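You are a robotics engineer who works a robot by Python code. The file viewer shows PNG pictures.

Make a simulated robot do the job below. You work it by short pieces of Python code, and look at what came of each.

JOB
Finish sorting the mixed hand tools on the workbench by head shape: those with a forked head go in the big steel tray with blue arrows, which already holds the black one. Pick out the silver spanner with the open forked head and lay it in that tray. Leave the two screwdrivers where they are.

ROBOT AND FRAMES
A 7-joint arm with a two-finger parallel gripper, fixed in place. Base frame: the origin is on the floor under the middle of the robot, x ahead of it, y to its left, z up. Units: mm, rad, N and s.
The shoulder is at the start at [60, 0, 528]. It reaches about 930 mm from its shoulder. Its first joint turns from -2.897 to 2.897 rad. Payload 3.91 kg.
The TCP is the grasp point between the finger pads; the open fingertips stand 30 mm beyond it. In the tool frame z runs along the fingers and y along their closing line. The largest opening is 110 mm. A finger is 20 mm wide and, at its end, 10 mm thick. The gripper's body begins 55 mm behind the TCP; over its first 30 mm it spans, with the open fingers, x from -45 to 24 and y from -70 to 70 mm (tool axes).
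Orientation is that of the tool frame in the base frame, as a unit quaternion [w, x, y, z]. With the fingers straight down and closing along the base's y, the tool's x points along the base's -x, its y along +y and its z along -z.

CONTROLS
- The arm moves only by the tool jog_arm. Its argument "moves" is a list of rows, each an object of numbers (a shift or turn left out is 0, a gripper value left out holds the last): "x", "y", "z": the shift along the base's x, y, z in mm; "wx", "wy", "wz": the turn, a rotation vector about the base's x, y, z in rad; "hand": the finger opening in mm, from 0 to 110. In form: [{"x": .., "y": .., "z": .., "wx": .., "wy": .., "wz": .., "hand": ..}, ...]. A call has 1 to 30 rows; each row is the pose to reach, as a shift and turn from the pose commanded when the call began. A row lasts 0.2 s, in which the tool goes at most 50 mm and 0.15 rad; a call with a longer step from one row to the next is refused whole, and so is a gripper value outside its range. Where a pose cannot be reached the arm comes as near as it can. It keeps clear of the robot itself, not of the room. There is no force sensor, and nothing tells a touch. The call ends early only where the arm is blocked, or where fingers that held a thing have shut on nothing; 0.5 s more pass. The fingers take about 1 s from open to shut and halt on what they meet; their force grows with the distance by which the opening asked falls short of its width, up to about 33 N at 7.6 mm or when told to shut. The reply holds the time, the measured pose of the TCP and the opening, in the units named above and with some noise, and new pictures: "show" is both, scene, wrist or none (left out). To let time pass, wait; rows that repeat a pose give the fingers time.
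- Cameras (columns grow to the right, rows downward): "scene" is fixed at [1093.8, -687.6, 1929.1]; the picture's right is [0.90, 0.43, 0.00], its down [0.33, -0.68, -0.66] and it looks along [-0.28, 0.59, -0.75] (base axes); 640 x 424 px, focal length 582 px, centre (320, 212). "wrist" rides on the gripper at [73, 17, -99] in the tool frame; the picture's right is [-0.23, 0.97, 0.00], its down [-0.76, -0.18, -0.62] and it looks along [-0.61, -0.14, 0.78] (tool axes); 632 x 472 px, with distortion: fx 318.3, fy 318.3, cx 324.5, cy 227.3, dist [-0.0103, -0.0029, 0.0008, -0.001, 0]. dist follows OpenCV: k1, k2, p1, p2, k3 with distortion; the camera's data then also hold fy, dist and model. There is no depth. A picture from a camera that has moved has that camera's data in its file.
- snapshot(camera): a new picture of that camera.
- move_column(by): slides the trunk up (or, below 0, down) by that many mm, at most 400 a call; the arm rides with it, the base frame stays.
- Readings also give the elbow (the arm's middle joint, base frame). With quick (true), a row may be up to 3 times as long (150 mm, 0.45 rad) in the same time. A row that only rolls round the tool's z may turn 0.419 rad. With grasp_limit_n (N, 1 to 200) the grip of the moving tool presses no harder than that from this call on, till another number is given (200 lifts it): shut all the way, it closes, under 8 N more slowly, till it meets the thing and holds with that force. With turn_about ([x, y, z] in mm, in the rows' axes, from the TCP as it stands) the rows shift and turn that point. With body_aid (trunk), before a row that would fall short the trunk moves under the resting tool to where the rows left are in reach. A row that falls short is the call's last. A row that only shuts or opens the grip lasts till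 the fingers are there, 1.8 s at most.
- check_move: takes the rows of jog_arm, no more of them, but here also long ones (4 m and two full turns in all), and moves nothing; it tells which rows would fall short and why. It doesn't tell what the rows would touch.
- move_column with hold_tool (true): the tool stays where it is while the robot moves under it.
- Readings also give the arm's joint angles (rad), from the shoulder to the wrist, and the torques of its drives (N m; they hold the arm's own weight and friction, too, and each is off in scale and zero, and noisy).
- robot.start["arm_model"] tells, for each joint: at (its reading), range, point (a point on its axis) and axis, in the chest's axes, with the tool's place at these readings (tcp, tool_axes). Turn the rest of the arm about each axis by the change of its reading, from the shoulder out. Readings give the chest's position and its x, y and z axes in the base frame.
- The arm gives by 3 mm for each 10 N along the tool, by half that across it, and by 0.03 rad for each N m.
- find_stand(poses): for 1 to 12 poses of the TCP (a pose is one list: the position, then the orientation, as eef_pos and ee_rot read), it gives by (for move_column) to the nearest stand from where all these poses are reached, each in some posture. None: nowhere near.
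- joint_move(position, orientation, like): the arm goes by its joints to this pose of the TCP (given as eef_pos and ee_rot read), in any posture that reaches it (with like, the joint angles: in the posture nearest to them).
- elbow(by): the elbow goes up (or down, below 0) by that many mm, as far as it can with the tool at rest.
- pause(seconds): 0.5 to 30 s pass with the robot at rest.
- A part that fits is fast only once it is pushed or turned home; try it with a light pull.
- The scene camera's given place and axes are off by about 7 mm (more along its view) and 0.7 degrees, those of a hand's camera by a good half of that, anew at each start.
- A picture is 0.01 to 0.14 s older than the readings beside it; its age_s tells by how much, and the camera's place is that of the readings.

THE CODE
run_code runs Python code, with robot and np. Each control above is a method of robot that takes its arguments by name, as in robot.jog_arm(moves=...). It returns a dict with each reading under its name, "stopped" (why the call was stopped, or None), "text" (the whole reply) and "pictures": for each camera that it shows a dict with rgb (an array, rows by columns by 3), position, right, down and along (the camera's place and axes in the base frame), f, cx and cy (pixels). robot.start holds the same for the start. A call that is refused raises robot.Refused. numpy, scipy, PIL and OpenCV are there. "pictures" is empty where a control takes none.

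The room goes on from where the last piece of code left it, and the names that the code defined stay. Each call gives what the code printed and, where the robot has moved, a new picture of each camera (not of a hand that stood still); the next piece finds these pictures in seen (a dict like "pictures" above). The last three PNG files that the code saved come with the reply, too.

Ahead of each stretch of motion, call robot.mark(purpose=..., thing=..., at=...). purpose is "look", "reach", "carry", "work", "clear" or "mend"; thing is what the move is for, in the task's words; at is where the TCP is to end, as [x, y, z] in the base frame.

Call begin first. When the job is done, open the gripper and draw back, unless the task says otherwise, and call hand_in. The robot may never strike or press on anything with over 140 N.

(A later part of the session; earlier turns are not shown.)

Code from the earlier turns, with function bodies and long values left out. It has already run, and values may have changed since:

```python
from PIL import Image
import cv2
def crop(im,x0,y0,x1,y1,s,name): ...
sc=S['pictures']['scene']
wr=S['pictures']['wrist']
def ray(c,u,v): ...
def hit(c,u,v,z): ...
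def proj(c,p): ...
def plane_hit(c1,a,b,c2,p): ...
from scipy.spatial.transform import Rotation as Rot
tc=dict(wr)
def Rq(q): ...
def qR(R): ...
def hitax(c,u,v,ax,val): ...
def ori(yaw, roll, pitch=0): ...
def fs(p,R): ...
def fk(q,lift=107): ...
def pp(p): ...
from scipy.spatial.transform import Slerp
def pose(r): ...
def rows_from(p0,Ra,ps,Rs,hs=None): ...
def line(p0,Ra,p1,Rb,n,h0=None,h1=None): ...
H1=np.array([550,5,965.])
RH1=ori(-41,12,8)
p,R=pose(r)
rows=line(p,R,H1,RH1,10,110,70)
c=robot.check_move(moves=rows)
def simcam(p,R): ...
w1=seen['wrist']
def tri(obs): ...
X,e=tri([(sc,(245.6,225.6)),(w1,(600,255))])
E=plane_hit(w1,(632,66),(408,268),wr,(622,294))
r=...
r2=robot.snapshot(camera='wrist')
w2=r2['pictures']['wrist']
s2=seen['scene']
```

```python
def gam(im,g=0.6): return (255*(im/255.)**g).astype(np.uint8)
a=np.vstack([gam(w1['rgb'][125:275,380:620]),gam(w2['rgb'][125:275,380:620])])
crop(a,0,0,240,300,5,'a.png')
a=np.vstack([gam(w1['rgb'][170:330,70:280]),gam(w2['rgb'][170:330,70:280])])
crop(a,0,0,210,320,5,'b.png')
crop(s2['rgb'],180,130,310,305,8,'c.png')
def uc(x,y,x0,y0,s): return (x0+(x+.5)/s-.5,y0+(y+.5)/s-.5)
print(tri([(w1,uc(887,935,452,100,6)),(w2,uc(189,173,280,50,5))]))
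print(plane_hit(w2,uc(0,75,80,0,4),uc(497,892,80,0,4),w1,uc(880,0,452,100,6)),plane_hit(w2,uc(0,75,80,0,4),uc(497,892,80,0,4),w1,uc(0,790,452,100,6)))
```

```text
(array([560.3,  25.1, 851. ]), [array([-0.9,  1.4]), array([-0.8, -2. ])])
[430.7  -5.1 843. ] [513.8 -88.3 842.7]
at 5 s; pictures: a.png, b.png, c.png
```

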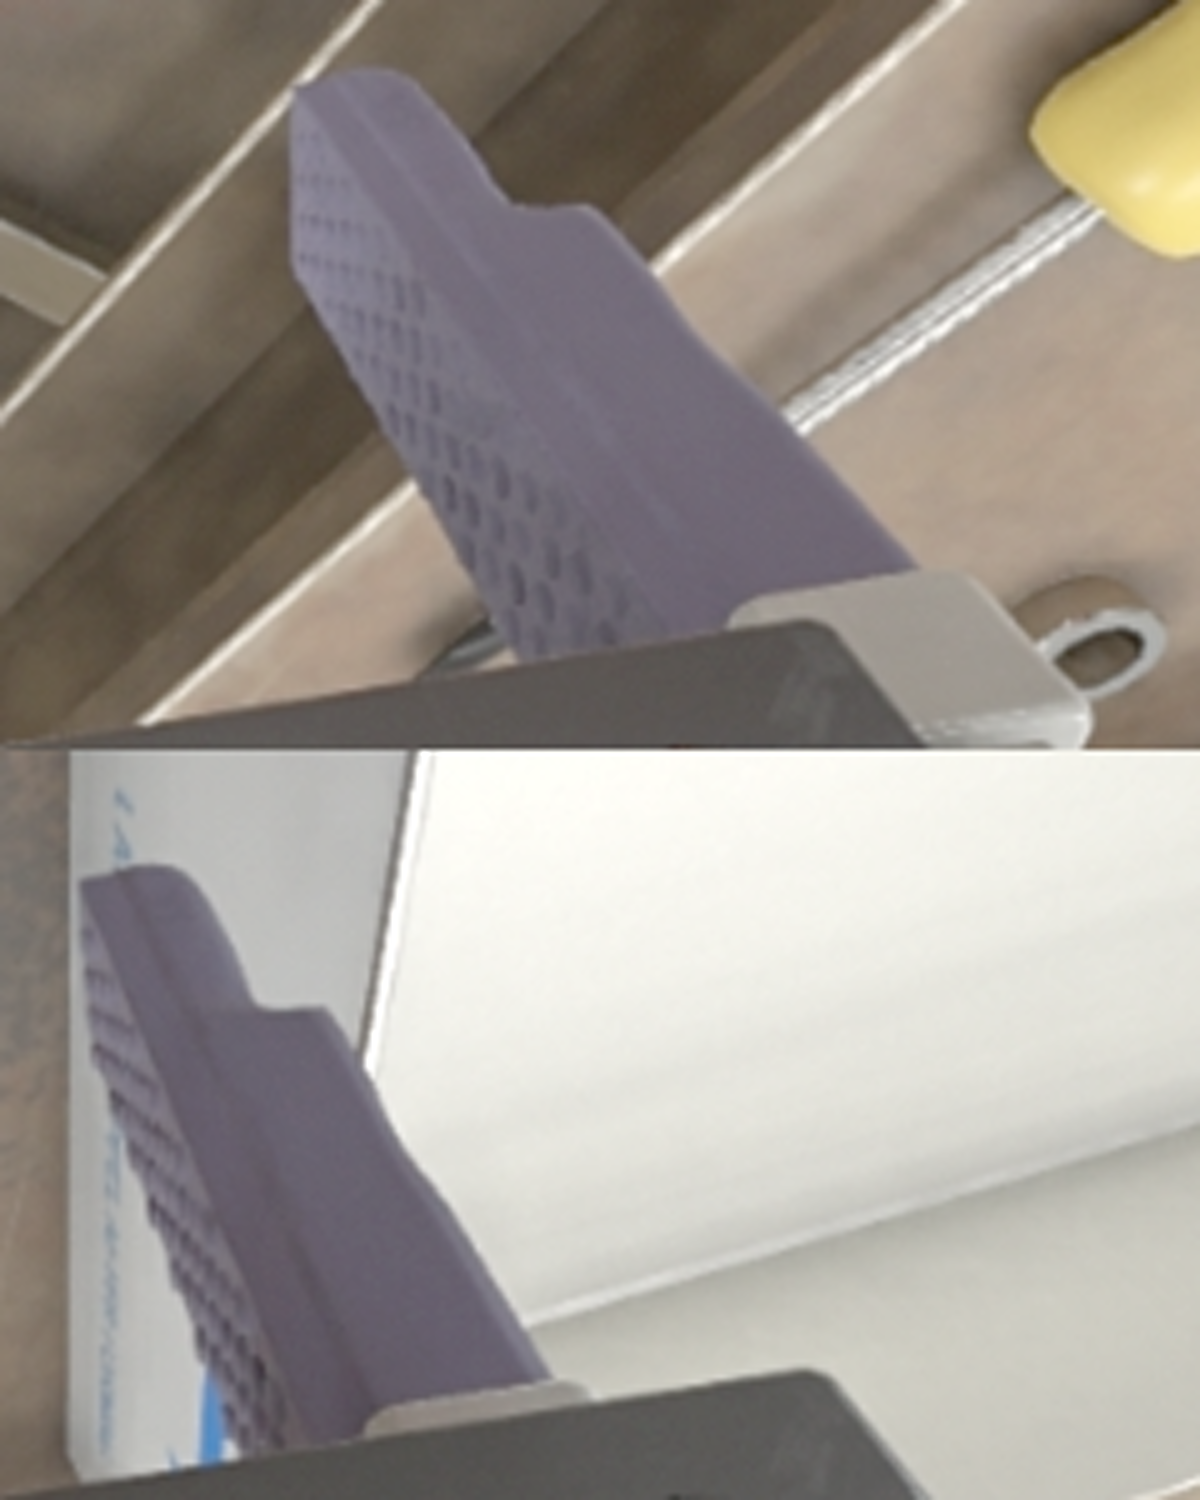

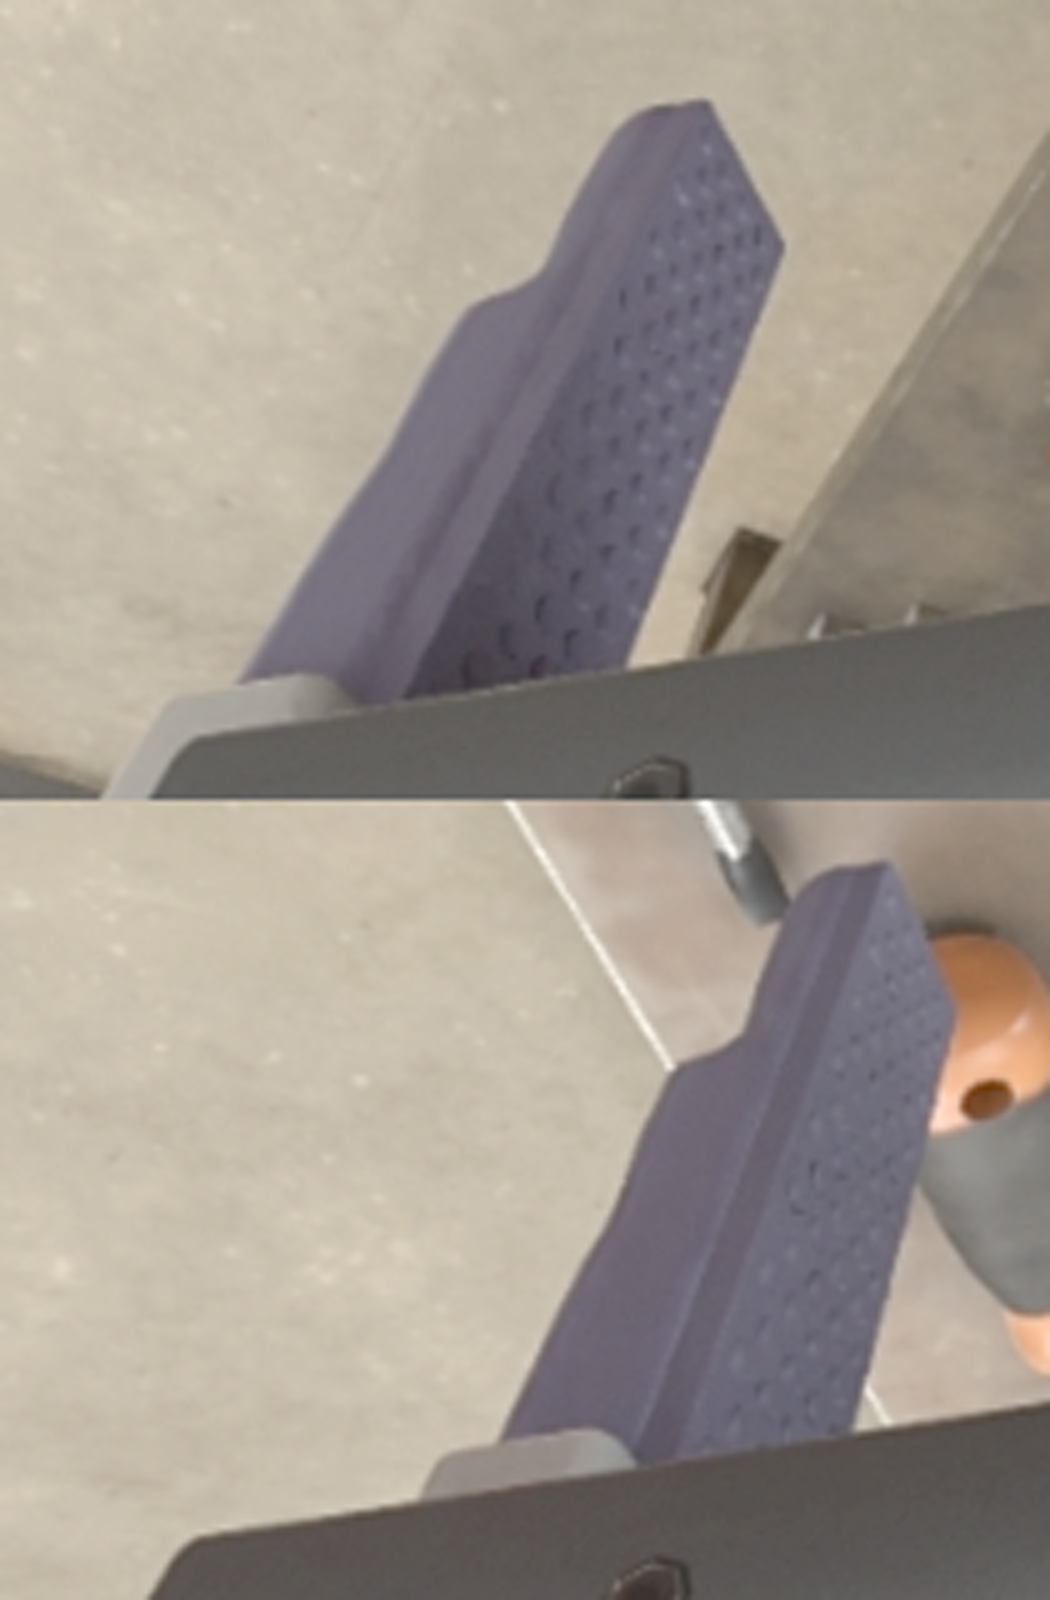

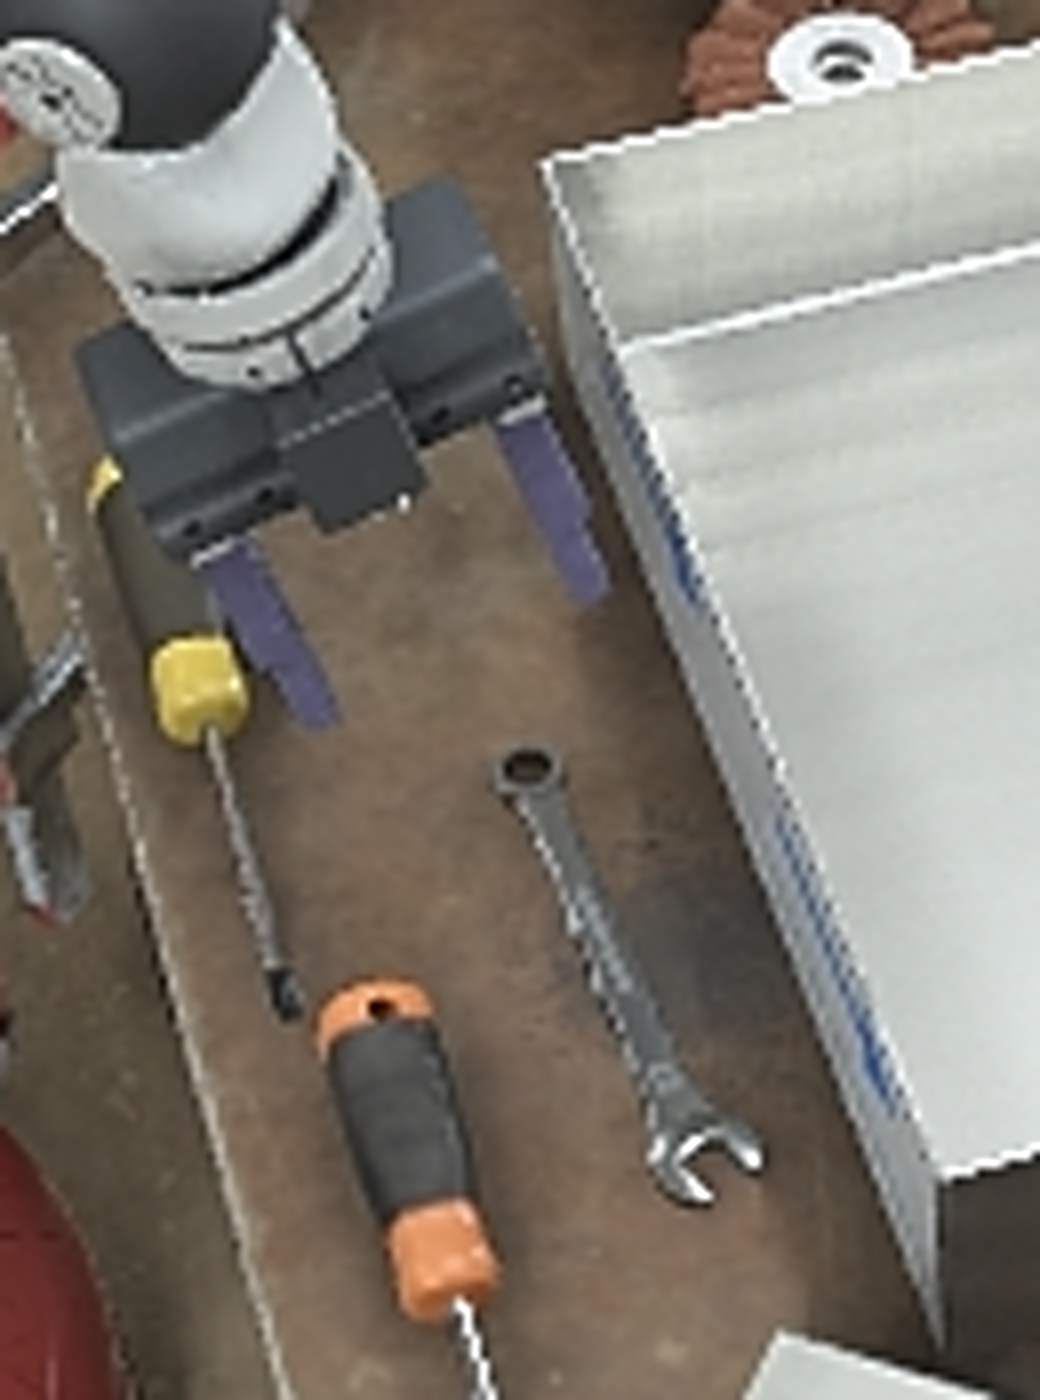

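```python
from scipy.optimize import least_squares
st2=r
def adj(c,d):
    c2=dict(c);B=np.array([c['right'],c['down'],c['along']]).T
    c2['position']=c['position']+B@d[:3]
    B2=B@Rot.from_rotvec(np.radians(d[3:6])).as_matrix()
    c2['right'],c2['down'],c2['along']=B2.T
    return c2
# nominal camera in tool frame
p2,R2=pose(st2)
tc2=dict(w2)
for k in ('right','down','along'): tc2[k]=R2.inv().apply(w2[k])
tc2['position']=R2.inv().apply(w2['position']-p2);print(tc2['position'],tc['position'])
tcn=dict(tc);tcn['position']=np.array([73,17.2,-98.7])
fing=[(109.8,1,1,uc(292,88,380,125,5)),(109.8,1,-1,uc(293,272,380,125,5)),(70.9,1,1,uc(80,882-750,380,125,5)),(70.9,1,-1,uc(93,1062-750,380,125,5)),
(109.8,-1,1,uc(708,99,70,170,5)),(109.8,-1,-1,uc(785,245,70,170,5)),(70.9,-1,1,uc(888,861-800,70,170,5)),(70.9,-1,-1,uc(957,1012-800,70,170,5))]
def ridge(img,v,u0,hw=4):
    g=img[v,int(u0)-hw:int(u0)+hw+1].astype(float).sum(1);g=np.maximum(g-(g.max()+np.median(g))/2,0)
    return (int(u0)-hw+(g*np.arange(len(g))).sum()/g.sum(),v)
edge={'w2':[ridge(w2['rgb'],v,80+(v-18)*0.606) for v in (30,120,210)],
 'w1':[ridge(w1['rgb'],v,u,6) for u,v in ((622,77),(560,135),(425,254))],
 'w0':[uc(450,468,560,230,7)],
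 'sc':[ridge(sc['rgb'],v,153+(v-67)*0.267,3) for v in (75,130,200,300,415)]}
print(edge)
rim={'w2':[(485.5,3),uc(422,2,380,125,5),uc(370,1050-750,380,125,5)],'sc':[uc(547,167,180,130,8),uc(938,1178,180,130,8)]}
bot={'w2':[uc(570,10,280,50,5),uc(569,1060,280,50,5)],'sc':[uc(567,385,180,130,8),uc(940,1350,180,130,8)]}
shaft={'w2':[uc(277,190,80,0,4),uc(548,715,80,0,4)],'w1':[uc(868,392,452,100,6),uc(522,655,452,100,6)],'w0':[uc(470,860,560,230,7)],'sc':[uc(211,732,180,130,8),uc(277,965,180,130,8)]}
pts={'ring':{'w1':uc(887,935,452,100,6),'w2':uc(189,173,280,50,5),'sc':uc(529,768,180,130,8)},
'hole':{'w2':uc(749,920,80,0,4),'sc':uc(379,1006,180,130,8)},
'ytip':{'w2':uc(550,720,80,0,4),'sc':uc(278,968,180,130,8)},
'throat':{'w2':uc(368,892,280,50,5),'sc':uc(695,1142,180,130,8)},
'corner':{'w2':uc(575,1095,280,50,5),'sc':uc(943,1355,180,130,8)}}
cams={'w0':wr,'w1':w1,'w2':w2,'sc':sc}
def lres(c,A,B,u):
    n=np.cross(A-c['position'],B-c['position']);n/=np.linalg.norm(n)
    return ray(c,*u)@n*c['f']
def model(x,usef=True):
    dw,ds=x[:6],x[6:12]
    C={k:adj(c,ds if k=='sc' else dw) for k,c in cams.items()}
    res=list(dw/[3,3,7,.4,.4,.4])+list(ds/[6,6,12,.6,.6,.6])
    fw,dl,zt,e0,e1,zr,r0,r1,b0,b1=x[12:22];sh=x[22:26]
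    res+=[(fw-10)/1,dl/1.0]
    if usef:
        T=adj(tcn,dw)
        for o,sy,sx,u in fing: res+=list((proj(T,[sx*fw,sy*(o/2+dl),30])-u)/0.8)
    def L(obs,A,B):
        out=[]
        for k,us in obs.items():
            for u in us: out.append(lres(C[k],np.array(A),np.array(B),u)/(0.5 if k=='sc' else 1.2))
        return out
    res+=L(edge,[400,e0,zt],[600,e1,zt])+L(rim,[500,r0,zr],[700,r1,zr])+L(bot,[500,b0,zt],[700,b1,zt])+L(shaft,[450,sh[0],sh[1]],[530,sh[2],sh[3]])
    for i,(nm,ob) in enumerate(pts.items()):
        X=x[26+3*i:29+3*i]
        for k,u in ob.items(): res+=list((proj(C[k],X)-u)/(0.6 if k=='sc' else 1.2))
        if nm=='corner' or nm.startswith('t_'): res.append((X[2]-zt)/0.5)
    for sy,u in ((1,uc(585,607,180,130,8)),(-1,uc(341,719,180,130,8))):
        res+=list((proj(C['sc'],p2+R2.apply([-10,sy*35.5,30]))-u)/0.7)
    return np.array(res)
x0=np.r_[np.zeros(12),10,0,843,25,-175,928,170,-30,170,-30,20,855,-70,848,np.concatenate([tri([(cams[k],u) for k,u in ob.items()])[0] for ob in pts.values()])]
for usef in (False,True):
    s=least_squares(model,x0,args=(usef,));sd=np.sqrt(np.diag(np.linalg.inv(s.jac.T@s.jac)))
    print('cost',s.cost,len(s.fun));print('dw',s.x[:6],sd[:6]);print('ds',s.x[6:12]);print('fw,dl,zt,e0,e1,zr,r0,r1,b0,b1',s.x[12:22],sd[12:22]);print(s.x[26:].reshape(-1,3))
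print(s.fun)
```

```text
[ 72.1  16.2 -97.6] [ 73.   18.3 -97.9]
{'w2': [(np.float64(87.4676923076923), 30), (np.float64(141.51417004048582), 120), (np.float64(196.0), 210)], 'w1': [(np.float64(624.6181818181818), 77), (np.float64(559.3601286173633), 135), (np.float64(426.3164556962025), 254)], 'w0': [(623.8571428571429, 296.42857142857144)], 'sc': [(np.float64(154.0), 75), (np.float64(169.0), 130), (np.float64(187.46428571428572), 200), (np.float64(214.0), 300), (np.float64(245.0), 415)]}
cost 5.329472092541198 69
dw [ -0.4   1.6 -11.7   0.1  -0.1   0. ] [1.6 2.1 2.1 0.3 0.3 0.2]
ds [ 0.6  2.1  0.8 -0.3  0.1  0.3]
fw,dl,zt,e0,e1,zr,r0,r1,b0,b1 [  10.     0.   851.3   24.1 -178.9  935.3  167.4  -36.   161.3  -39.3] [1.  1.  2.4 1.8 1.9 3.7 3.2 2.5 2.5 2.1]
[[556.   28.6 858. ]
 [574.4 -78.8 881.4]
 [529.4 -66.4 858.5]
 [665.  -65.5 854. ]
 [758.3 -97.3 851.4]]
cost 8.776053595419045 85
dw [  1.    0.1 -11.3   0.1  -0.1  -0.1] [0.8 0.8 1.4 0.3 0.3 0.1]
ds [ 0.2  2.2 -1.1 -0.3  0.2  0.1]
fw,dl,zt,e0,e1,zr,r0,r1,b0,b1 [   9.7    1.1  849.4   25.  -177.5  935.   168.3  -34.5  163.   -37.1] [0.2 0.4 1.1 1.1 1.5 2.9 2.9 2.3 1.8 1.5]
[[556.2  30.  856.3]
 [575.1 -77.8 880.2]
 [530.  -65.5 857.1]
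 [665.6 -64.3 852.7]
 [759.2 -96.  849.7]]
[ 0.3  0.  -1.6  0.2 -0.3 -0.3  0.   0.4 -0.1 -0.5  0.3  0.2 -0.3  1.1
 -0.2  0.2  0.2 -0.3 -0.6  0.2  0.6 -0.9  0.1 -0.3  0.5  0.5  0.2 -0.2
 -0.1  0.7 -0.2 -0.4 -0.6  0.4  0.7  0.3 -0.4  0.2 -0.3  0.1  0.5 -0.
 -0.4  0.2  0.3  0.1 -0.1 -0.4  0.6  0.3 -0.3  0.2 -0.   0.1 -0.1  0.
 -0.4  0.1 -0.4  0.8  0.  -0.7 -0.5  0.1 -0.4  0.1  0.5 -0.1 -0.1  0.
  0.2 -0.  -0.2  0.   0.2 -0.1 -0.1 -1.   0.   0.7  0.4 -1.5 -0.   0.8
 -0.6]
at 5 s; pictures: none, as the robot has not moved
```

```python
dw,ds=s.x[:6],s.x[6:12];W2=adj(w2,dw);SC=adj(sc,ds);zt=850
ed=[((160,262),(243,250)),((222,480),(300,470)),((270,670),(345,660)),((298,800),(372,790))]
M=[]
for a,b in ed:
    A=hit(W2,*uc(*a,280,50,5),854.5);B=hit(W2,*uc(*b,280,50,5),854.5);M.append((A+B)/2);print((A+B)/2,np.linalg.norm(A-B))
d=M[-1]-M[0];print('yaw',np.degrees(np.arctan2(d[1],d[0])))
for u in ((185,90),(345,962),(432,922),(298,920),(443,885)): print(hit(W2,*uc(*u,280,50,5),855))
TR={nm:hit(SC,*p,935) for nm,p in dict(a=uc(938,1180,180,130,8),b=uc(545,163,180,130,8),c=(431,107),d=(511,215.3)).items()};print(TR)
print('inner floor corner',[ (z,hit(SC,*uc(787,171,230,90,4),z)) for z in (850,853,856)])
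print('clamp',hit(SC,168,172,870),'black',hit(SC,404,168,855),hit(SC,432,213,855))
# ring thickness from w1
W1=adj(w1,dw)
print('ring top near edge',hit(W1,*uc(868,893,452,100,6),856.5),'bottom',[hit(W1,*uc(845,845,452,100,6),z) for z in (848,849,850,851)])
T=adj(tcn,dw)
for p in [(110,318),(545,250),(68,392),(598,320)]:
    print(p,[hitax(T,*p,0,x) for x in (18,21,24)])
```

```text
[564.9  21.2 854.5] 11.52579475445771
[591.9  -1.3 854.5] 12.134996015419839
[620.2 -25.9 854.5] 13.027727416653219
[642.6 -46.4 854.5] 13.953306373465637
yaw -41.02127764428092
[550.8  37.4 855. ]
[671.8 -80.  855. ]
[681.8 -63.8 855. ]
[655.2 -74.4 855. ]
[677.1 -55.  855. ]
{'a': array([760.3, -95.8, 935. ]), 'b': array([478.1, 190.1, 935. ]), 'c': array([835.3, 545.5, 935. ]), 'd': array([1117.9,  259.9,  935. ])}
inner floor corner [(850, array([836.5, 540.5, 850. ])), (853, array([837.2, 537.1, 853. ])), (856, array([837.9, 533.7, 856. ]))]
clamp [295.7  89.  870. ] black [829.9 377.2 855. ] [944.7 260.9 855. ]
ring top near edge [545.9  25.  856.5] bottom [array([545.3,  27.1, 848. ]), array([544.2,  26.3, 849. ]), array([543.1,  25.4, 850. ]), array([542.1,  24.5, 851. ])]
(110, 318) [array([ 18. , -58.5, -52.5]), array([ 21. , -54.7, -55.2]), array([ 24. , -50.9, -57.9])]
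(545, 250) [array([ 18. ,  59.1, -51.8]), array([ 21. ,  57.2, -54.5]), array([ 24. ,  55.3, -57.3])]
(68, 392) [array([ 18. , -57.3, -73.6]), array([ 21. , -53.6, -75.2]), array([ 24. , -49.8, -76.9])]
(598, 320) [array([ 18. ,  58.9, -71.4]), array([ 21. ,  57. , -73.2]), array([ 24. ,  55.1, -74.9])]
at 5 s; pictures: none, as the robot has not moved
```

```python
import itertools
Bc=TR['b'][:2];U=(TR['a']-TR['b'])[:2];LU=np.linalg.norm(U);U/=LU;V=np.array([-U[1],U[0]])
def box(x0,x1,y0,y1,z0,z1,n=7):
    g=np.array(list(itertools.product(np.linspace(x0,x1,n),np.linspace(y0,y1,2*n),np.linspace(z0,z1,n))))
    m=(np.isin(g[:,0],[x0,x1]).astype(int)+np.isin(g[:,1],[y0,y1])+np.isin(g[:,2],[z0,z1]))>=1
    return g[m]
BODY=np.vstack([box(-21,21,-58,58,-75,-54),box(-24,24,-58,58,-100,-75),box(-45,-21,-18,18,-90,-55,4)])
CAM=box(60,102,-10,48,-130,-88,4)
def walld(P):
    u=(P[:,:2]-Bc)@U;v=(P[:,:2]-Bc)@V;dz=np.maximum(P[:,2]-936,0)
    return np.minimum(np.hypot(np.hypot(np.maximum(abs(v)-1.5,0),np.maximum(np.maximum(-u,u-LU),0)),dz),np.hypot(np.hypot(u,np.maximum(-v,0)),dz)).min()
SH=np.array([61,1,632.5])
def arm(p,R,sw=14):
    W=p+R.apply([0,0,-205]);d=np.linalg.norm(W-SH)
    if d>722: return d,9,0
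    a=(W-SH)/d;l=(376.4**2-347.7**2+d*d)/(2*d);h=np.sqrt(376.4**2-l*l)
    up=np.array([0,0,1])-a*a[2];up/=np.linalg.norm(up);rt=np.cross(a,up)
    E=SH+a*l+h*(up*np.cos(np.radians(sw))+rt*np.sin(np.radians(sw)))
    j6=np.arccos((W-E)@R.apply([0,0,1])/347.7)
    return d,j6,clampd(E)
def clampd(E):
    e=(E-SH)/np.linalg.norm(E-SH);c=np.array([293,90,875])-SH
    return np.linalg.norm(c-e*(c@e))
G=np.array([614.6,-21.2]);N=np.array([np.sin(np.radians(41)),np.cos(np.radians(41))])
for pi in (12,16,20,25):
  for ro in (3,5,7):
    R=ori(-41,ro,pi);tip=np.r_[G-7*N,851.5];p=tip-R.apply([6,0,30])
    print(pi,ro,p,round(walld(p+R.apply(BODY)),1),round(walld(p+R.apply(CAM)),1),np.round(arm(p,R),2).tolist())
for pi in (12,16,20,25):
  for ro in (5,10,15):
    best=[]
    for yaw in range(-50,30,10):
      R=ori(yaw,ro,pi);Bp=R.apply(np.vstack([BODY,CAM]));dv=np.array([np.cos(np.radians(yaw)),np.sin(np.radians(yaw))])
      for u in range(110,300,15):
        for v in range(80,190,10):
          t=Bc+u*U+v*V;p=np.r_[t,855]-R.apply([6,0,30])
          c=walld(p+Bp)
          if c<15 or min(v-95*abs(dv@V),u-95*abs(dv@U))<25: continue
          Q=p+Bp;low=Q[Q[:,2]<940]
          if len(low) and ((low[:,:2]-Bc)@V).min()<0: continue
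          d,j6,cl=arm(p,R)
          best.append((round(cl),round(d),round(j6,2),yaw,u,v,round(c),p.round().tolist()))
    best.sort(reverse=True);print(pi,ro,best[0],min(best,key=lambda b:b[1]))
```

```text
12 3 [608.7 -27.4 882. ] 4.6 26.6 [679.03, 1.75, 143.66]
12 5 [608.  -28.3 882. ] 8.0 30.3 [674.82, 1.71, 149.8]
12 7 [607.3 -29.1 881.9] 11.4 34.0 [670.49, 1.67, 155.79]
16 3 [607.1 -26.  881.9] 4.7 23.6 [667.69, 1.67, 152.23]
16 5 [606.4 -26.8 881.9] 8.0 26.9 [663.46, 1.63, 158.14]
16 7 [605.7 -27.6 881.8] 11.3 30.4 [659.13, 1.6, 163.9]
20 3 [605.5 -24.6 881.7] 5.0 22.2 [655.99, 1.59, 160.75]
20 5 [604.8 -25.4 881.6] 8.1 25.4 [651.78, 1.56, 166.4]
20 7 [604.1 -26.2 881.5] 11.2 28.5 [647.47, 1.52, 171.91]
25 3 [603.5 -22.9 881.2] 5.1 21.0 [640.95, 1.5, 171.0]
25 5 [602.8 -23.7 881.1] 8.3 24.2 [636.78, 1.47, 176.3]
25 7 [602.2 -24.5 881. ] 11.3 27.3 [632.51, 1.43, 181.48]
12 5 (46, 710, np.float64(1.84), -10, 110, 100, 17, [626.0, 179.0, 885.0]) (46, 710, np.float64(1.84), -10, 110, 100, 17, [626.0, 179.0, 885.0])
12 10 (62, 705, np.float64(1.76), -20, 125, 100, 16, [635.0, 166.0, 885.0]) (62, 705, np.float64(1.76), -20, 125, 100, 16, [635.0, 166.0, 885.0])
12 15 (73, 698, np.float64(1.65), -30, 125, 110, 18, [640.0, 172.0, 885.0]) (72, 697, np.float64(1.67), -50, 140, 100, 16, [641.0, 156.0, 885.0])
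16 5 (41, 715, np.float64(1.81), -20, 155, 100, 21, [655.0, 148.0, 885.0]) (41, 710, np.float64(1.84), -40, 140, 90, 15, [637.0, 153.0, 885.0])
16 10 (68, 700, np.float64(1.69), -30, 140, 100, 15, [643.0, 157.0, 885.0]) (68, 700, np.float64(1.69), -30, 140, 100, 15, [643.0, 157.0, 885.0])
16 15 (80, 693, np.float64(1.59), -30, 140, 110, 16, [649.0, 162.0, 884.0]) (80, 693, np.float64(1.59), -30, 140, 110, 16, [649.0, 162.0, 884.0])
20 5 (62, 702, np.float64(1.68), -20, 155, 100, 17, [653.0, 149.0, 885.0]) (62, 702, np.float64(1.68), -20, 155, 100, 17, [653.0, 149.0, 885.0])
20 10 (71, 698, np.float64(1.61), -20, 155, 110, 19, [659.0, 154.0, 885.0]) (71, 698, np.float64(1.61), -20, 155, 110, 19, [659.0, 154.0, 885.0])
20 15 (79, 694, np.float64(1.53), -20, 155, 120, 19, [665.0, 158.0, 884.0]) (79, 689, np.float64(1.59), -50, 155, 100, 17, [649.0, 149.0, 884.0])
25 5 (70, 695, np.float64(1.54), -10, 155, 120, 15, [665.0, 163.0, 885.0]) (70, 695, np.float64(1.54), -10, 155, 120, 15, [665.0, 163.0, 885.0])
25 10 (74, 694, np.float64(1.49), -10, 155, 130, 20, [672.0, 167.0, 884.0]) (74, 693, np.float64(1.54), -30, 170, 110, 20, [667.0, 146.0, 884.0])
25 15 (90, 685, np.float64(1.41), -10, 155, 130, 16, [671.0, 165.0, 884.0]) (90, 685, np.float64(1.41), -10, 155, 130, 16, [671.0, 165.0, 884.0])
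at 5 s; pictures: none, as the robot has not moved
```

```python
def overlay(img,st,x0,y0,x1,y1,sx,name):
    im=cv2.resize(img[y0:y1,x0:x1],None,fx=sx,fy=sx,interpolation=cv2.INTER_CUBIC)
    def pp(p):
        u=proj(SC,p); return (int((u[0]-x0+.5)*sx),int((u[1]-y0+.5)*sx))
    P,T,X=fk(st['joint angles'],105)
    e=(P[3]-P[1])/np.linalg.norm(P[3]-P[1]);f=P[5]-P[3];f-=e*(f@e);f/=np.linalg.norm(f)
    for p in P: cv2.circle(im,pp(p),4,(0,255,0),-1)
    for l in (200,250,300,350):
        for k in (0,20,40,60): cv2.circle(im,pp(P[1]+e*l+f*k),3,(0,255,255),-1)
    for z in (875,800,700,600): cv2.circle(im,pp([293,90,z]),3,(255,255,0),-1)
    Image.fromarray(im).save(name)
overlay(s2['rgb'],st2,50,100,240,270,6,'a.png')
def edged(E,W):
    pts_=np.vstack([SH+(E-SH)*t for t in np.linspace(.5,1,20)]+[E+(W-E)*t for t in np.linspace(0,.5,10)])
    a=(425-pts_[:,0]-pts_[:,1])/2**.5;b=pts_[:,2]-850
    return np.hypot(np.maximum(a,0),np.maximum(b,0)).min()
def arm(p,R,sw=14):
    W=p+R.apply([0,0,-205]);d=np.linalg.norm(W-SH)
    if d>722: return d,9,0,0
    a=(W-SH)/d;l=(376.4**2-347.7**2+d*d)/(2*d);h=np.sqrt(376.4**2-l*l)
    up=np.array([0,0,1])-a*a[2];up/=np.linalg.norm(up);rt=np.cross(a,up)
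    E=SH+a*l+h*(up*np.cos(np.radians(sw))+rt*np.sin(np.radians(sw)))
    j6=np.arccos((W-E)@R.apply([0,0,1])/347.7)
    return d,j6,clampd(E),edged(E,W)
for pi in (16,22,28,34):
  for ro in (15,22,30):
    best=[]
    for yaw in range(-80,10,10):
      R=ori(yaw,ro,pi);Bp=R.apply(np.vstack([BODY,CAM]));dv=np.array([np.cos(np.radians(yaw)),np.sin(np.radians(yaw))])
      for u in range(120,300,15):
        for v in range(80,190,5):
          t=Bc+u*U+v*V;p=np.r_[t,857]-R.apply([6,0,30])
          Q=p+Bp;low=Q[Q[:,2]<940]
          if len(low) and min(((low[:,:2]-Bc)@V).min(),((low[:,:2]-Bc)@U).min())<0: continue
          c=walld(Q)
          if c<14 or min(v-95*abs(dv@V),u-95*abs(dv@U))<25: continue
          d,j6,cl,eg=arm(p,R);_,_,cl2,eg2=arm(p,R,35)
          best.append((round(cl),round(eg),round(cl2),round(eg2),round(d),yaw,u,v,round(c),p.round().tolist()));break
    best.sort(reverse=True);print(pi,ro,best[0],max(best,key=lambda b:min(b[2],b[3])))
```

```text
16 15 (83, 120, 97, 114, 693, -20, 135, 110, 14, [646.0, 165.0, 886.0]) (83, 120, 97, 114, 693, -20, 135, 110, 14, [646.0, 165.0, 886.0])
16 22 (100, 133, 114, 125, 680, -20, 120, 125, 15, [645.0, 183.0, 885.0]) (100, 133, 114, 125, 680, -20, 120, 125, 15, [645.0, 183.0, 885.0])
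16 30 (115, 141, 126, 132, 663, -50, 150, 130, 15, [663.0, 167.0, 883.0]) (112, 138, 129, 130, 669, -20, 120, 140, 16, [655.0, 190.0, 883.0])
22 15 (90, 127, 99, 119, 683, -40, 150, 105, 15, [649.0, 155.0, 886.0]) (88, 124, 101, 117, 687, -20, 150, 120, 18, [661.0, 162.0, 886.0])
22 22 (106, 137, 119, 128, 672, -30, 150, 125, 14, [662.0, 164.0, 885.0]) (106, 137, 119, 128, 672, -30, 150, 125, 14, [662.0, 164.0, 885.0])
22 30 (120, 142, 135, 133, 659, -30, 150, 140, 18, [671.0, 171.0, 883.0]) (120, 142, 135, 133, 659, -30, 150, 140, 18, [671.0, 171.0, 883.0])
28 15 (99, 132, 110, 123, 674, -30, 165, 115, 15, [664.0, 151.0, 885.0]) (98, 130, 112, 122, 677, -10, 150, 135, 14, [670.0, 172.0, 885.0])
28 22 (110, 137, 125, 128, 668, -20, 165, 135, 16, [678.0, 160.0, 884.0]) (110, 137, 125, 128, 668, -20, 165, 135, 16, [678.0, 160.0, 884.0])
28 30 (129, 144, 144, 135, 649, -20, 150, 145, 16, [673.0, 174.0, 882.0]) (129, 144, 144, 135, 649, -20, 150, 145, 16, [673.0, 174.0, 882.0])
34 15 (109, 136, 123, 126, 665, -10, 165, 140, 16, [681.0, 166.0, 884.0]) (109, 136, 123, 126, 665, -10, 165, 140, 16, [681.0, 166.0, 884.0])
34 22 (121, 140, 136, 131, 655, -20, 180, 135, 14, [686.0, 151.0, 883.0]) (121, 140, 136, 131, 655, -20, 180, 135, 14, [686.0, 151.0, 883.0])
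34 30 (137, 145, 152, 134, 637, -20, 165, 145, 16, [681.0, 165.0, 881.0]) (137, 145, 152, 134, 637, -20, 165, 145, 16, [681.0, 165.0, 881.0])
at 5 s; pictures: a.png
```

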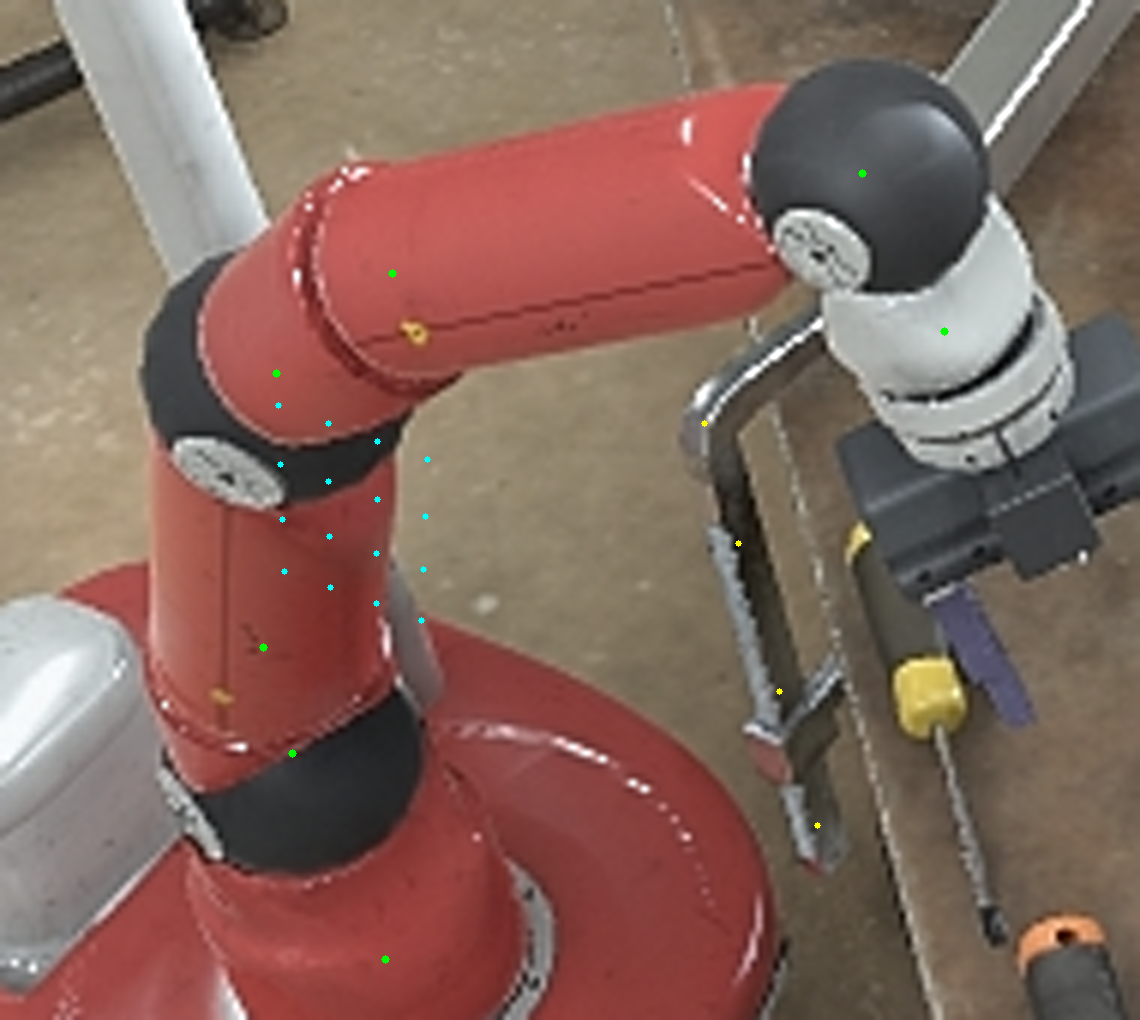

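```python
np.set_printoptions(precision=2,suppress=True)
print(wr['position'],w1['position'],seen['wrist']['position'],w2['position'])
for i in range(4):
    q=robot.snapshot(camera='wrist');print(q['pictures']['wrist']['position'],q['pictures']['wrist']['along']*100,q.get('eef_pos'))
print(np.degrees((R2*RH1.inv()).as_rotvec()))
RG=ori(-41,5.5,20)
tipG=np.r_[G-7*N,852.2];PG=tipG-RG.apply([10,0,30])+np.r_[-2*np.array([np.cos(np.radians(41)),-np.sin(np.radians(41))]),0]
PG1=PG+np.r_[-3*N,28]
print(PG,PG1)
rows=line(p2,RH1,PG1,RG,6,71,42)
for rw in rows:
    p=p2+[rw['x'],rw['y'],rw['z']];R=Rot.from_rotvec([rw['wx'],rw['wy'],rw['wz']])*RH1
    print(p,round(walld(p+R.apply(np.vstack([BODY,CAM]))),1),np.array(arm(p,R)))
print(robot.check_move(moves=rows)['text'])
```

```text
[ 339.7 -148.5  929.6] [ 340.2 -149.2 1033.8] [ 482.2   59.  1055.6] [ 482.2   59.  1055.6]
[ 482.2   59.  1055.6] [ 53.97 -46.52 -70.16] None
[ 482.2   59.  1055.6] [ 53.97 -46.52 -70.16] None
[ 482.2   59.  1055.6] [ 53.97 -46.52 -70.16] None
[ 482.2   59.  1055.6] [ 53.97 -46.52 -70.16] None
[-0.28  0.04  0.01]
[605.86 -26.89 883.67] [603.89 -29.15 911.67]
[551.46   2.25 963.95] 95.0 [688.91   1.88 164.77 199.45]
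[561.75  -3.91 953.69] 81.9 [685.34   1.83 164.23 198.93]
[575.8  -12.33 939.68] 63.9 [680.45   1.77 163.02 197.78]
[589.84 -20.74 925.67] 45.8 [675.62   1.71 161.26 194.67]
[600.13 -26.9  915.42] 32.5 [672.15   1.66 159.63 188.96]
[603.89 -29.15 911.67] 27.6 [670.91   1.65 158.96 186.67]
every row is in reach
at 5 s; pictures: scene, wrist
```

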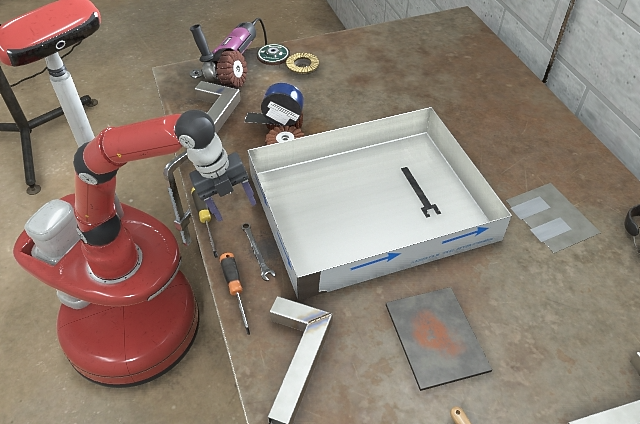

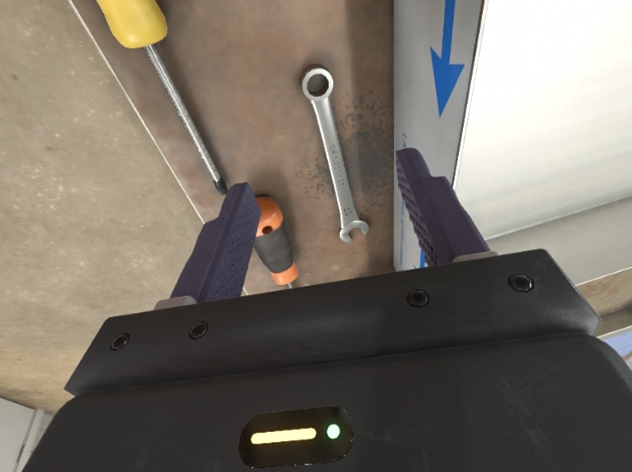

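```python
Bt=np.array([tcn['right'],tcn['down'],tcn['along']]).T
def campose(w):
    R=Rot.from_matrix(np.array([w['right'],w['down'],w['along']]).T@Bt.T)
    return w['position']-R.apply(tcn['position']),R
pc,Rc=campose(w2);print(pc)
rows=line(pc,RH1,PG1,RG,6,42,42)
robot.mark(purpose='reach',thing='silver spanner',at=PG.tolist())
st3=robot.jog_arm(moves=rows);print(st3['text'])
w3=robot.snapshot(camera='wrist')['pictures']['wrist']
p3,R3=campose(w3);print(p3,np.degrees((R3*RG.inv()).as_rotvec()))
crop(w3['rgb'],220,0,480,290,4,'a.png')
```

```text
[548.16   3.39 966.59]
time_s: 6.5
eef_pos: [604.4, -25.5, 912.3]
ee_rot: [0.179, 0.353, 0.918, -0.017]
opening: 41.8
joint angles: [0.326, 0.353, 0.546, 0.977, -0.387, 1.552, 0.845]
joint torques: [-0.03, -17.71, 1.64, -7.93, -0.26, -0.32, 0.11]
elbow: [218.9, -32.3, 974.1]
joints allow a turn about the tool's z of: [2.269, -4.014]
trunk travel left (down, up): [-188.0, 2.0]
chest position: [1.3, 0.6, 632.8]
chest axes: [[1.0, 0.0, -0.0023], [0.0, 1.0, -0.0009], [0.0023, 0.0009, 1.0]]
[604.14 -26.26 910.72] [0.14 0.07 0.04]
at 6 s; pictures: scene, wrist, a.png
```

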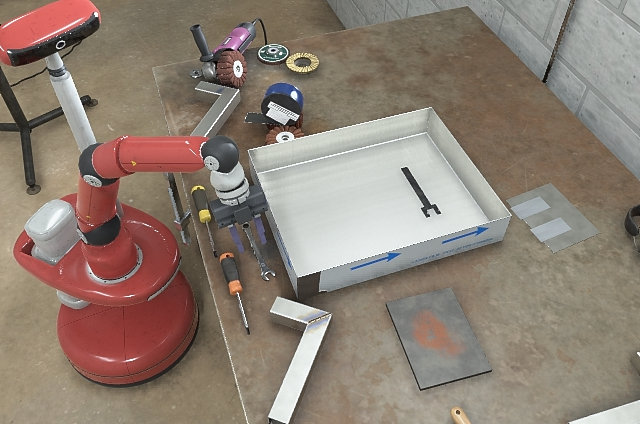

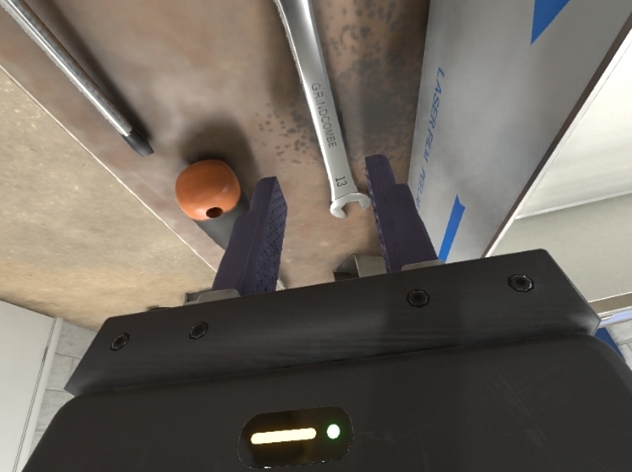

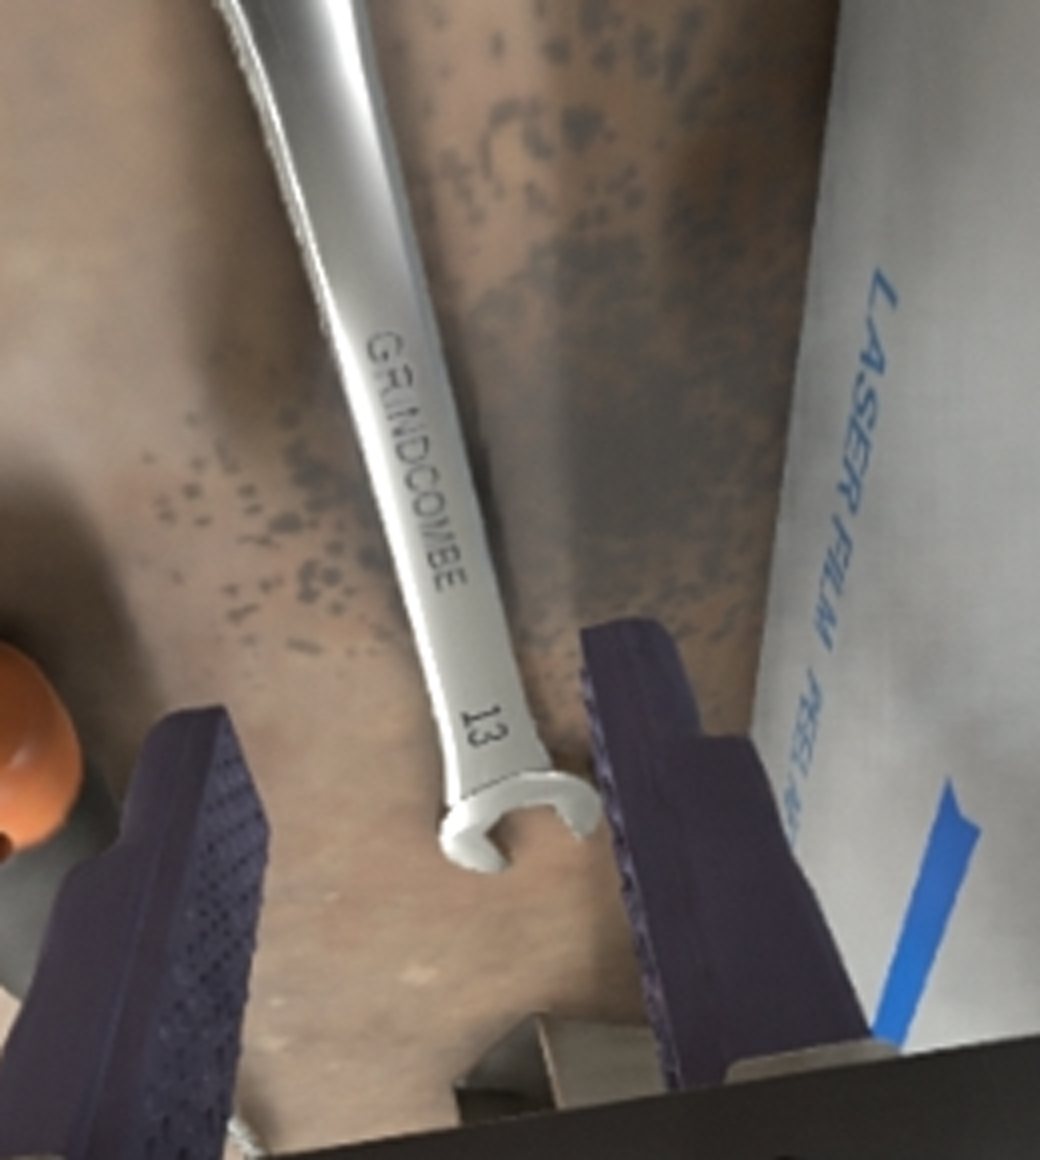

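```python
W3=adj(w3,dw)
def projN(c,P):
    q=P-c['position'];Q=np.c_[q@c['right'],q@c['down'],q@c['along']]
    K=np.array([[c['f'],0,c['cx']],[0,c['fy'],c['cy']],[0,0,1]])
    return cv2.projectPoints(Q,np.zeros(3),np.zeros(3),K,np.array(c['dist'],float))[0].reshape(-1,2)
def ortho(c,cx,cy,z,h,res=0.25):
    g=np.arange(-h,h+1e-6,res);X,Y=np.meshgrid(cx+g,cy+g)
    uv=projN(c,np.c_[X.ravel(),Y.ravel(),np.full(X.size,z)]).astype(np.float32).reshape(len(g),len(g),2)
    im=cv2.remap(c['rgb'],uv[...,0],uv[...,1],cv2.INTER_CUBIC).astype(np.float32)[...,0]
    return cv2.GaussianBlur(im,(0,0),1.5)-cv2.GaussianBlur(im,(0,0),12)
new={}
for i,u in enumerate([(200,490),(300,590),(540,130),(640,60),(610,200),(417,973)]):
    X=hit(W3,*uc(*u,220,0,4),850)
    A=ortho(W3,X[0],X[1],850,6);B=ortho(W2,X[0],X[1],850,12)
    m=cv2.matchTemplate(B,A,cv2.TM_CCOEFF_NORMED);j,k=np.unravel_index(m.argmax(),m.shape)
    dlt=np.array([k*.25-6,j*.25-6,0]);ob={'w3':uc(*u,220,0,4),'w2':tuple(proj(W2,X+dlt))}
    print(m.max(),dlt,tri([(W3,ob['w3']),(W2,ob['w2'])]))
    if m.max()>.7: new['t_%d'%i]=ob
for nm,a,b in (('G',(261,488),(384,347)),('E',(305,672),(451,580)),('3',(342,820),(488,737))):
    new[nm]={'w2':uc(*a,280,50,5),'w3':uc(*b,220,0,4)}
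pts.update(new);pts['throat']['w3']=uc(522,806,220,0,4);pts['hole']['w3']=(214.3,212.3);pts['ytip']['w3']=(128,132.5)
edge['w3']=[ridge(w3['rgb'],v,u,6) for u,v in ((15,80),(90,154),(190,251))];print(edge['w3'])
bot['w3']=[uc(839,5,220,0,4),uc(752,730,220,0,4)]
rim['w3']=[(628,25),(488,254)]
fing+= [(41.8,1,1,uc(582,631,220,0,4)),(41.8,-1,1,uc(222,706,220,0,4)),(41.8,-1,-1,uc(270,850,220,0,4))]
base={'w0':wr,'w1':w1,'w2':w2,'w3':w3,'sc':sc}
def model2(x):
    global cams
    n=x[-18:].reshape(3,6);cams=dict(base)
    for k,d in zip(('w0','w1','w2'),n): cams[k]=adj(base[k],d)
    return np.r_[model(x[:-18]),(n/[.8,.8,.8,.12,.12,.12]).ravel()]
x0=np.r_[s.x[:26],np.concatenate([tri([(adj(base[k],ds if k=='sc' else dw),u) for k,u in ob.items()])[0] for ob in pts.values()]),np.zeros(18)]
s3=least_squares(model2,x0);sd=np.sqrt(np.diag(np.linalg.inv(s3.jac.T@s3.jac)))
print('cost',s3.cost,len(s3.fun));print('dw',s3.x[:6],sd[:6]);print('fw,dl,zt,e0,e1,zr,r0,r1,b0,b1',s3.x[12:22],sd[12:22])
for nm,X in zip(pts,s3.x[26:-18].reshape(-1,3)): print(nm,X)
print(s3.x[-18:].reshape(3,6))
W3=adj(w3,s3.x[:6])
for a,b in (((331,345),(441,335)),((403,600),(499,585))):
    A=hit(W3,*uc(*a,220,0,4),s3.x[14]+4);B=hit(W3,*uc(*b,220,0,4),s3.x[14]+4);print(A,B,(A[:2]-G)@N,(B[:2]-G)@N)
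print('pad corner',p3+R3.apply([10,0,30]),((p3+R3.apply([10,0,30]))[:2]-G)@N)
crop(w3['rgb'],460,0,632,270,4,'a.png')
```

```text
0.89043355 [-0.5 -1.5  0. ] (array([590.3 , -37.22, 842.24]), [array([0.08, 0.09]), array([-0.08, -0.05])])
0.96712995 [-0.5 -1.5  0. ] (array([611.44, -45.82, 842.15]), [array([-0.14, -0.16]), array([0.07, 0.11])])
0.9478985 [-0.75 -1.25  0.  ] (array([606.59,  19.62, 829.12]), [array([-0.  ,  0.67]), array([-0.05, -0.37])])
0.37226304 [ 5.75 -5.75  0.  ] (array([556.09,  45.69, 933.22]), [array([-11.39,  12.65]), array([ 3.74, -4.16])])
0.82517046 [-0.5 -1.5  0. ] (array([626.7 ,  15.41, 817.45]), [array([0.11, 0.34]), array([-0.11, -0.19])])
0.97308946 [ 0.25 -1.75  0.  ] (array([ 690.83, -125.07,  845.53]), [array([-0.21, -0.08]), array([0.14, 0.08])])
[(np.float64(14.63533834586466), 80), (np.float64(92.0), 154), (np.float64(194.45294117647057), 251)]
cost 24.6435179657342 159
dw [  0.28   0.31 -11.82   0.22   0.08  -0.08] [0.7  0.67 1.02 0.23 0.23 0.14]
fw,dl,zt,e0,e1,zr,r0,r1,b0,b1 [   9.98    1.26  849.19   25.89 -174.9   936.07  167.67  -33.09  164.19
  -34.78] [0.15 0.28 0.88 1.12 1.27 1.36 2.1  1.68 1.64 0.92]
ring [556.37  31.28 856.46]
hole [575.6  -76.63 879.78]
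ytip [530.11 -64.26 856.16]
throat [666.39 -62.24 852.44]
corner [759.7  -93.81 849.41]
t_0 [586.88 -32.39 849.19]
t_1 [607.18 -40.54 849.19]
t_2 [595.91  24.85 849.19]
t_4 [607.64  23.49 849.19]
t_5 [ 686.87 -119.67  849.19]
G [593.26  -1.54 854.64]
E [622.36 -26.25 853.14]
3 [647.94 -49.08 854.05]
[[-0.07 -0.12  0.08  0.01 -0.01 -0.01]
 [ 0.11  0.48  0.04 -0.04 -0.    0.03]
 [ 0.47 -0.44 -0.21  0.06  0.05 -0.01]]
[588.58  -5.1  853.19] [598.9    2.43 853.19] -4.920738062123886 7.531335146776143
[618.76 -32.47 853.19] [629.4  -23.71 853.19] -5.776600218740455 7.815976013317996
pad corner [606.74 -24.46 879.25] -7.617162436124229
at 6 s; pictures: a.png
```

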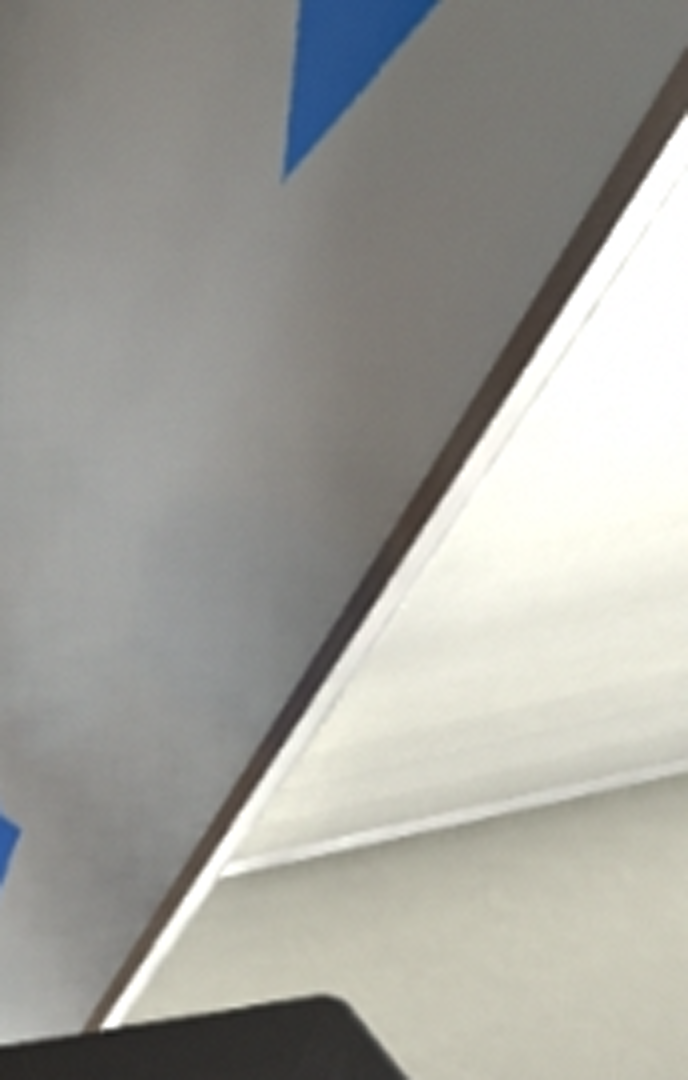

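```python
D=np.array([np.cos(np.radians(41)),-np.sin(np.radians(41))])
PG=p3+np.r_[2*D,-27.8]
print(PG,walld(PG+RG.apply(BODY)))
rows=line(p3,RG,PG,RG,5,42,39)
robot.mark(purpose='reach',thing='silver spanner',at=PG.tolist())
st4=robot.jog_arm(moves=rows);print(st4['text'])
w4=robot.snapshot(camera='wrist')['pictures']['wrist']
p4,R4=campose(w4);print(p4,np.degrees((R4*RG.inv()).as_rotvec()))
crop(w4['rgb'],220,40,480,290,4,'a.png')
```

```text
[605.65 -27.57 882.92] 9.63421186676824
time_s: 7.7
eef_pos: [605.7, -30.3, 886.1]
ee_rot: [0.179, 0.352, 0.919, -0.017]
opening: 39.3
joint angles: [0.358, 0.325, 0.539, 1.101, -0.365, 1.452, 0.852]
joint torques: [0.57, -17.55, 1.68, -7.96, -0.14, -0.45, 0.02]
elbow: [209.1, -31.2, 976.0]
joints allow a turn about the tool's z of: [2.269, -4.189]
trunk travel left (down, up): [-188.0, 2.0]
chest position: [1.1, 0.6, 632.8]
chest axes: [[1.0, 0.0, -0.0021], [0.0, 1.0, -0.0008], [0.0021, 0.0008, 1.0]]
[606.19 -29.54 884.06] [ 0.08  0.02 -0.05]
at 8 s; pictures: scene, wrist, a.png
```

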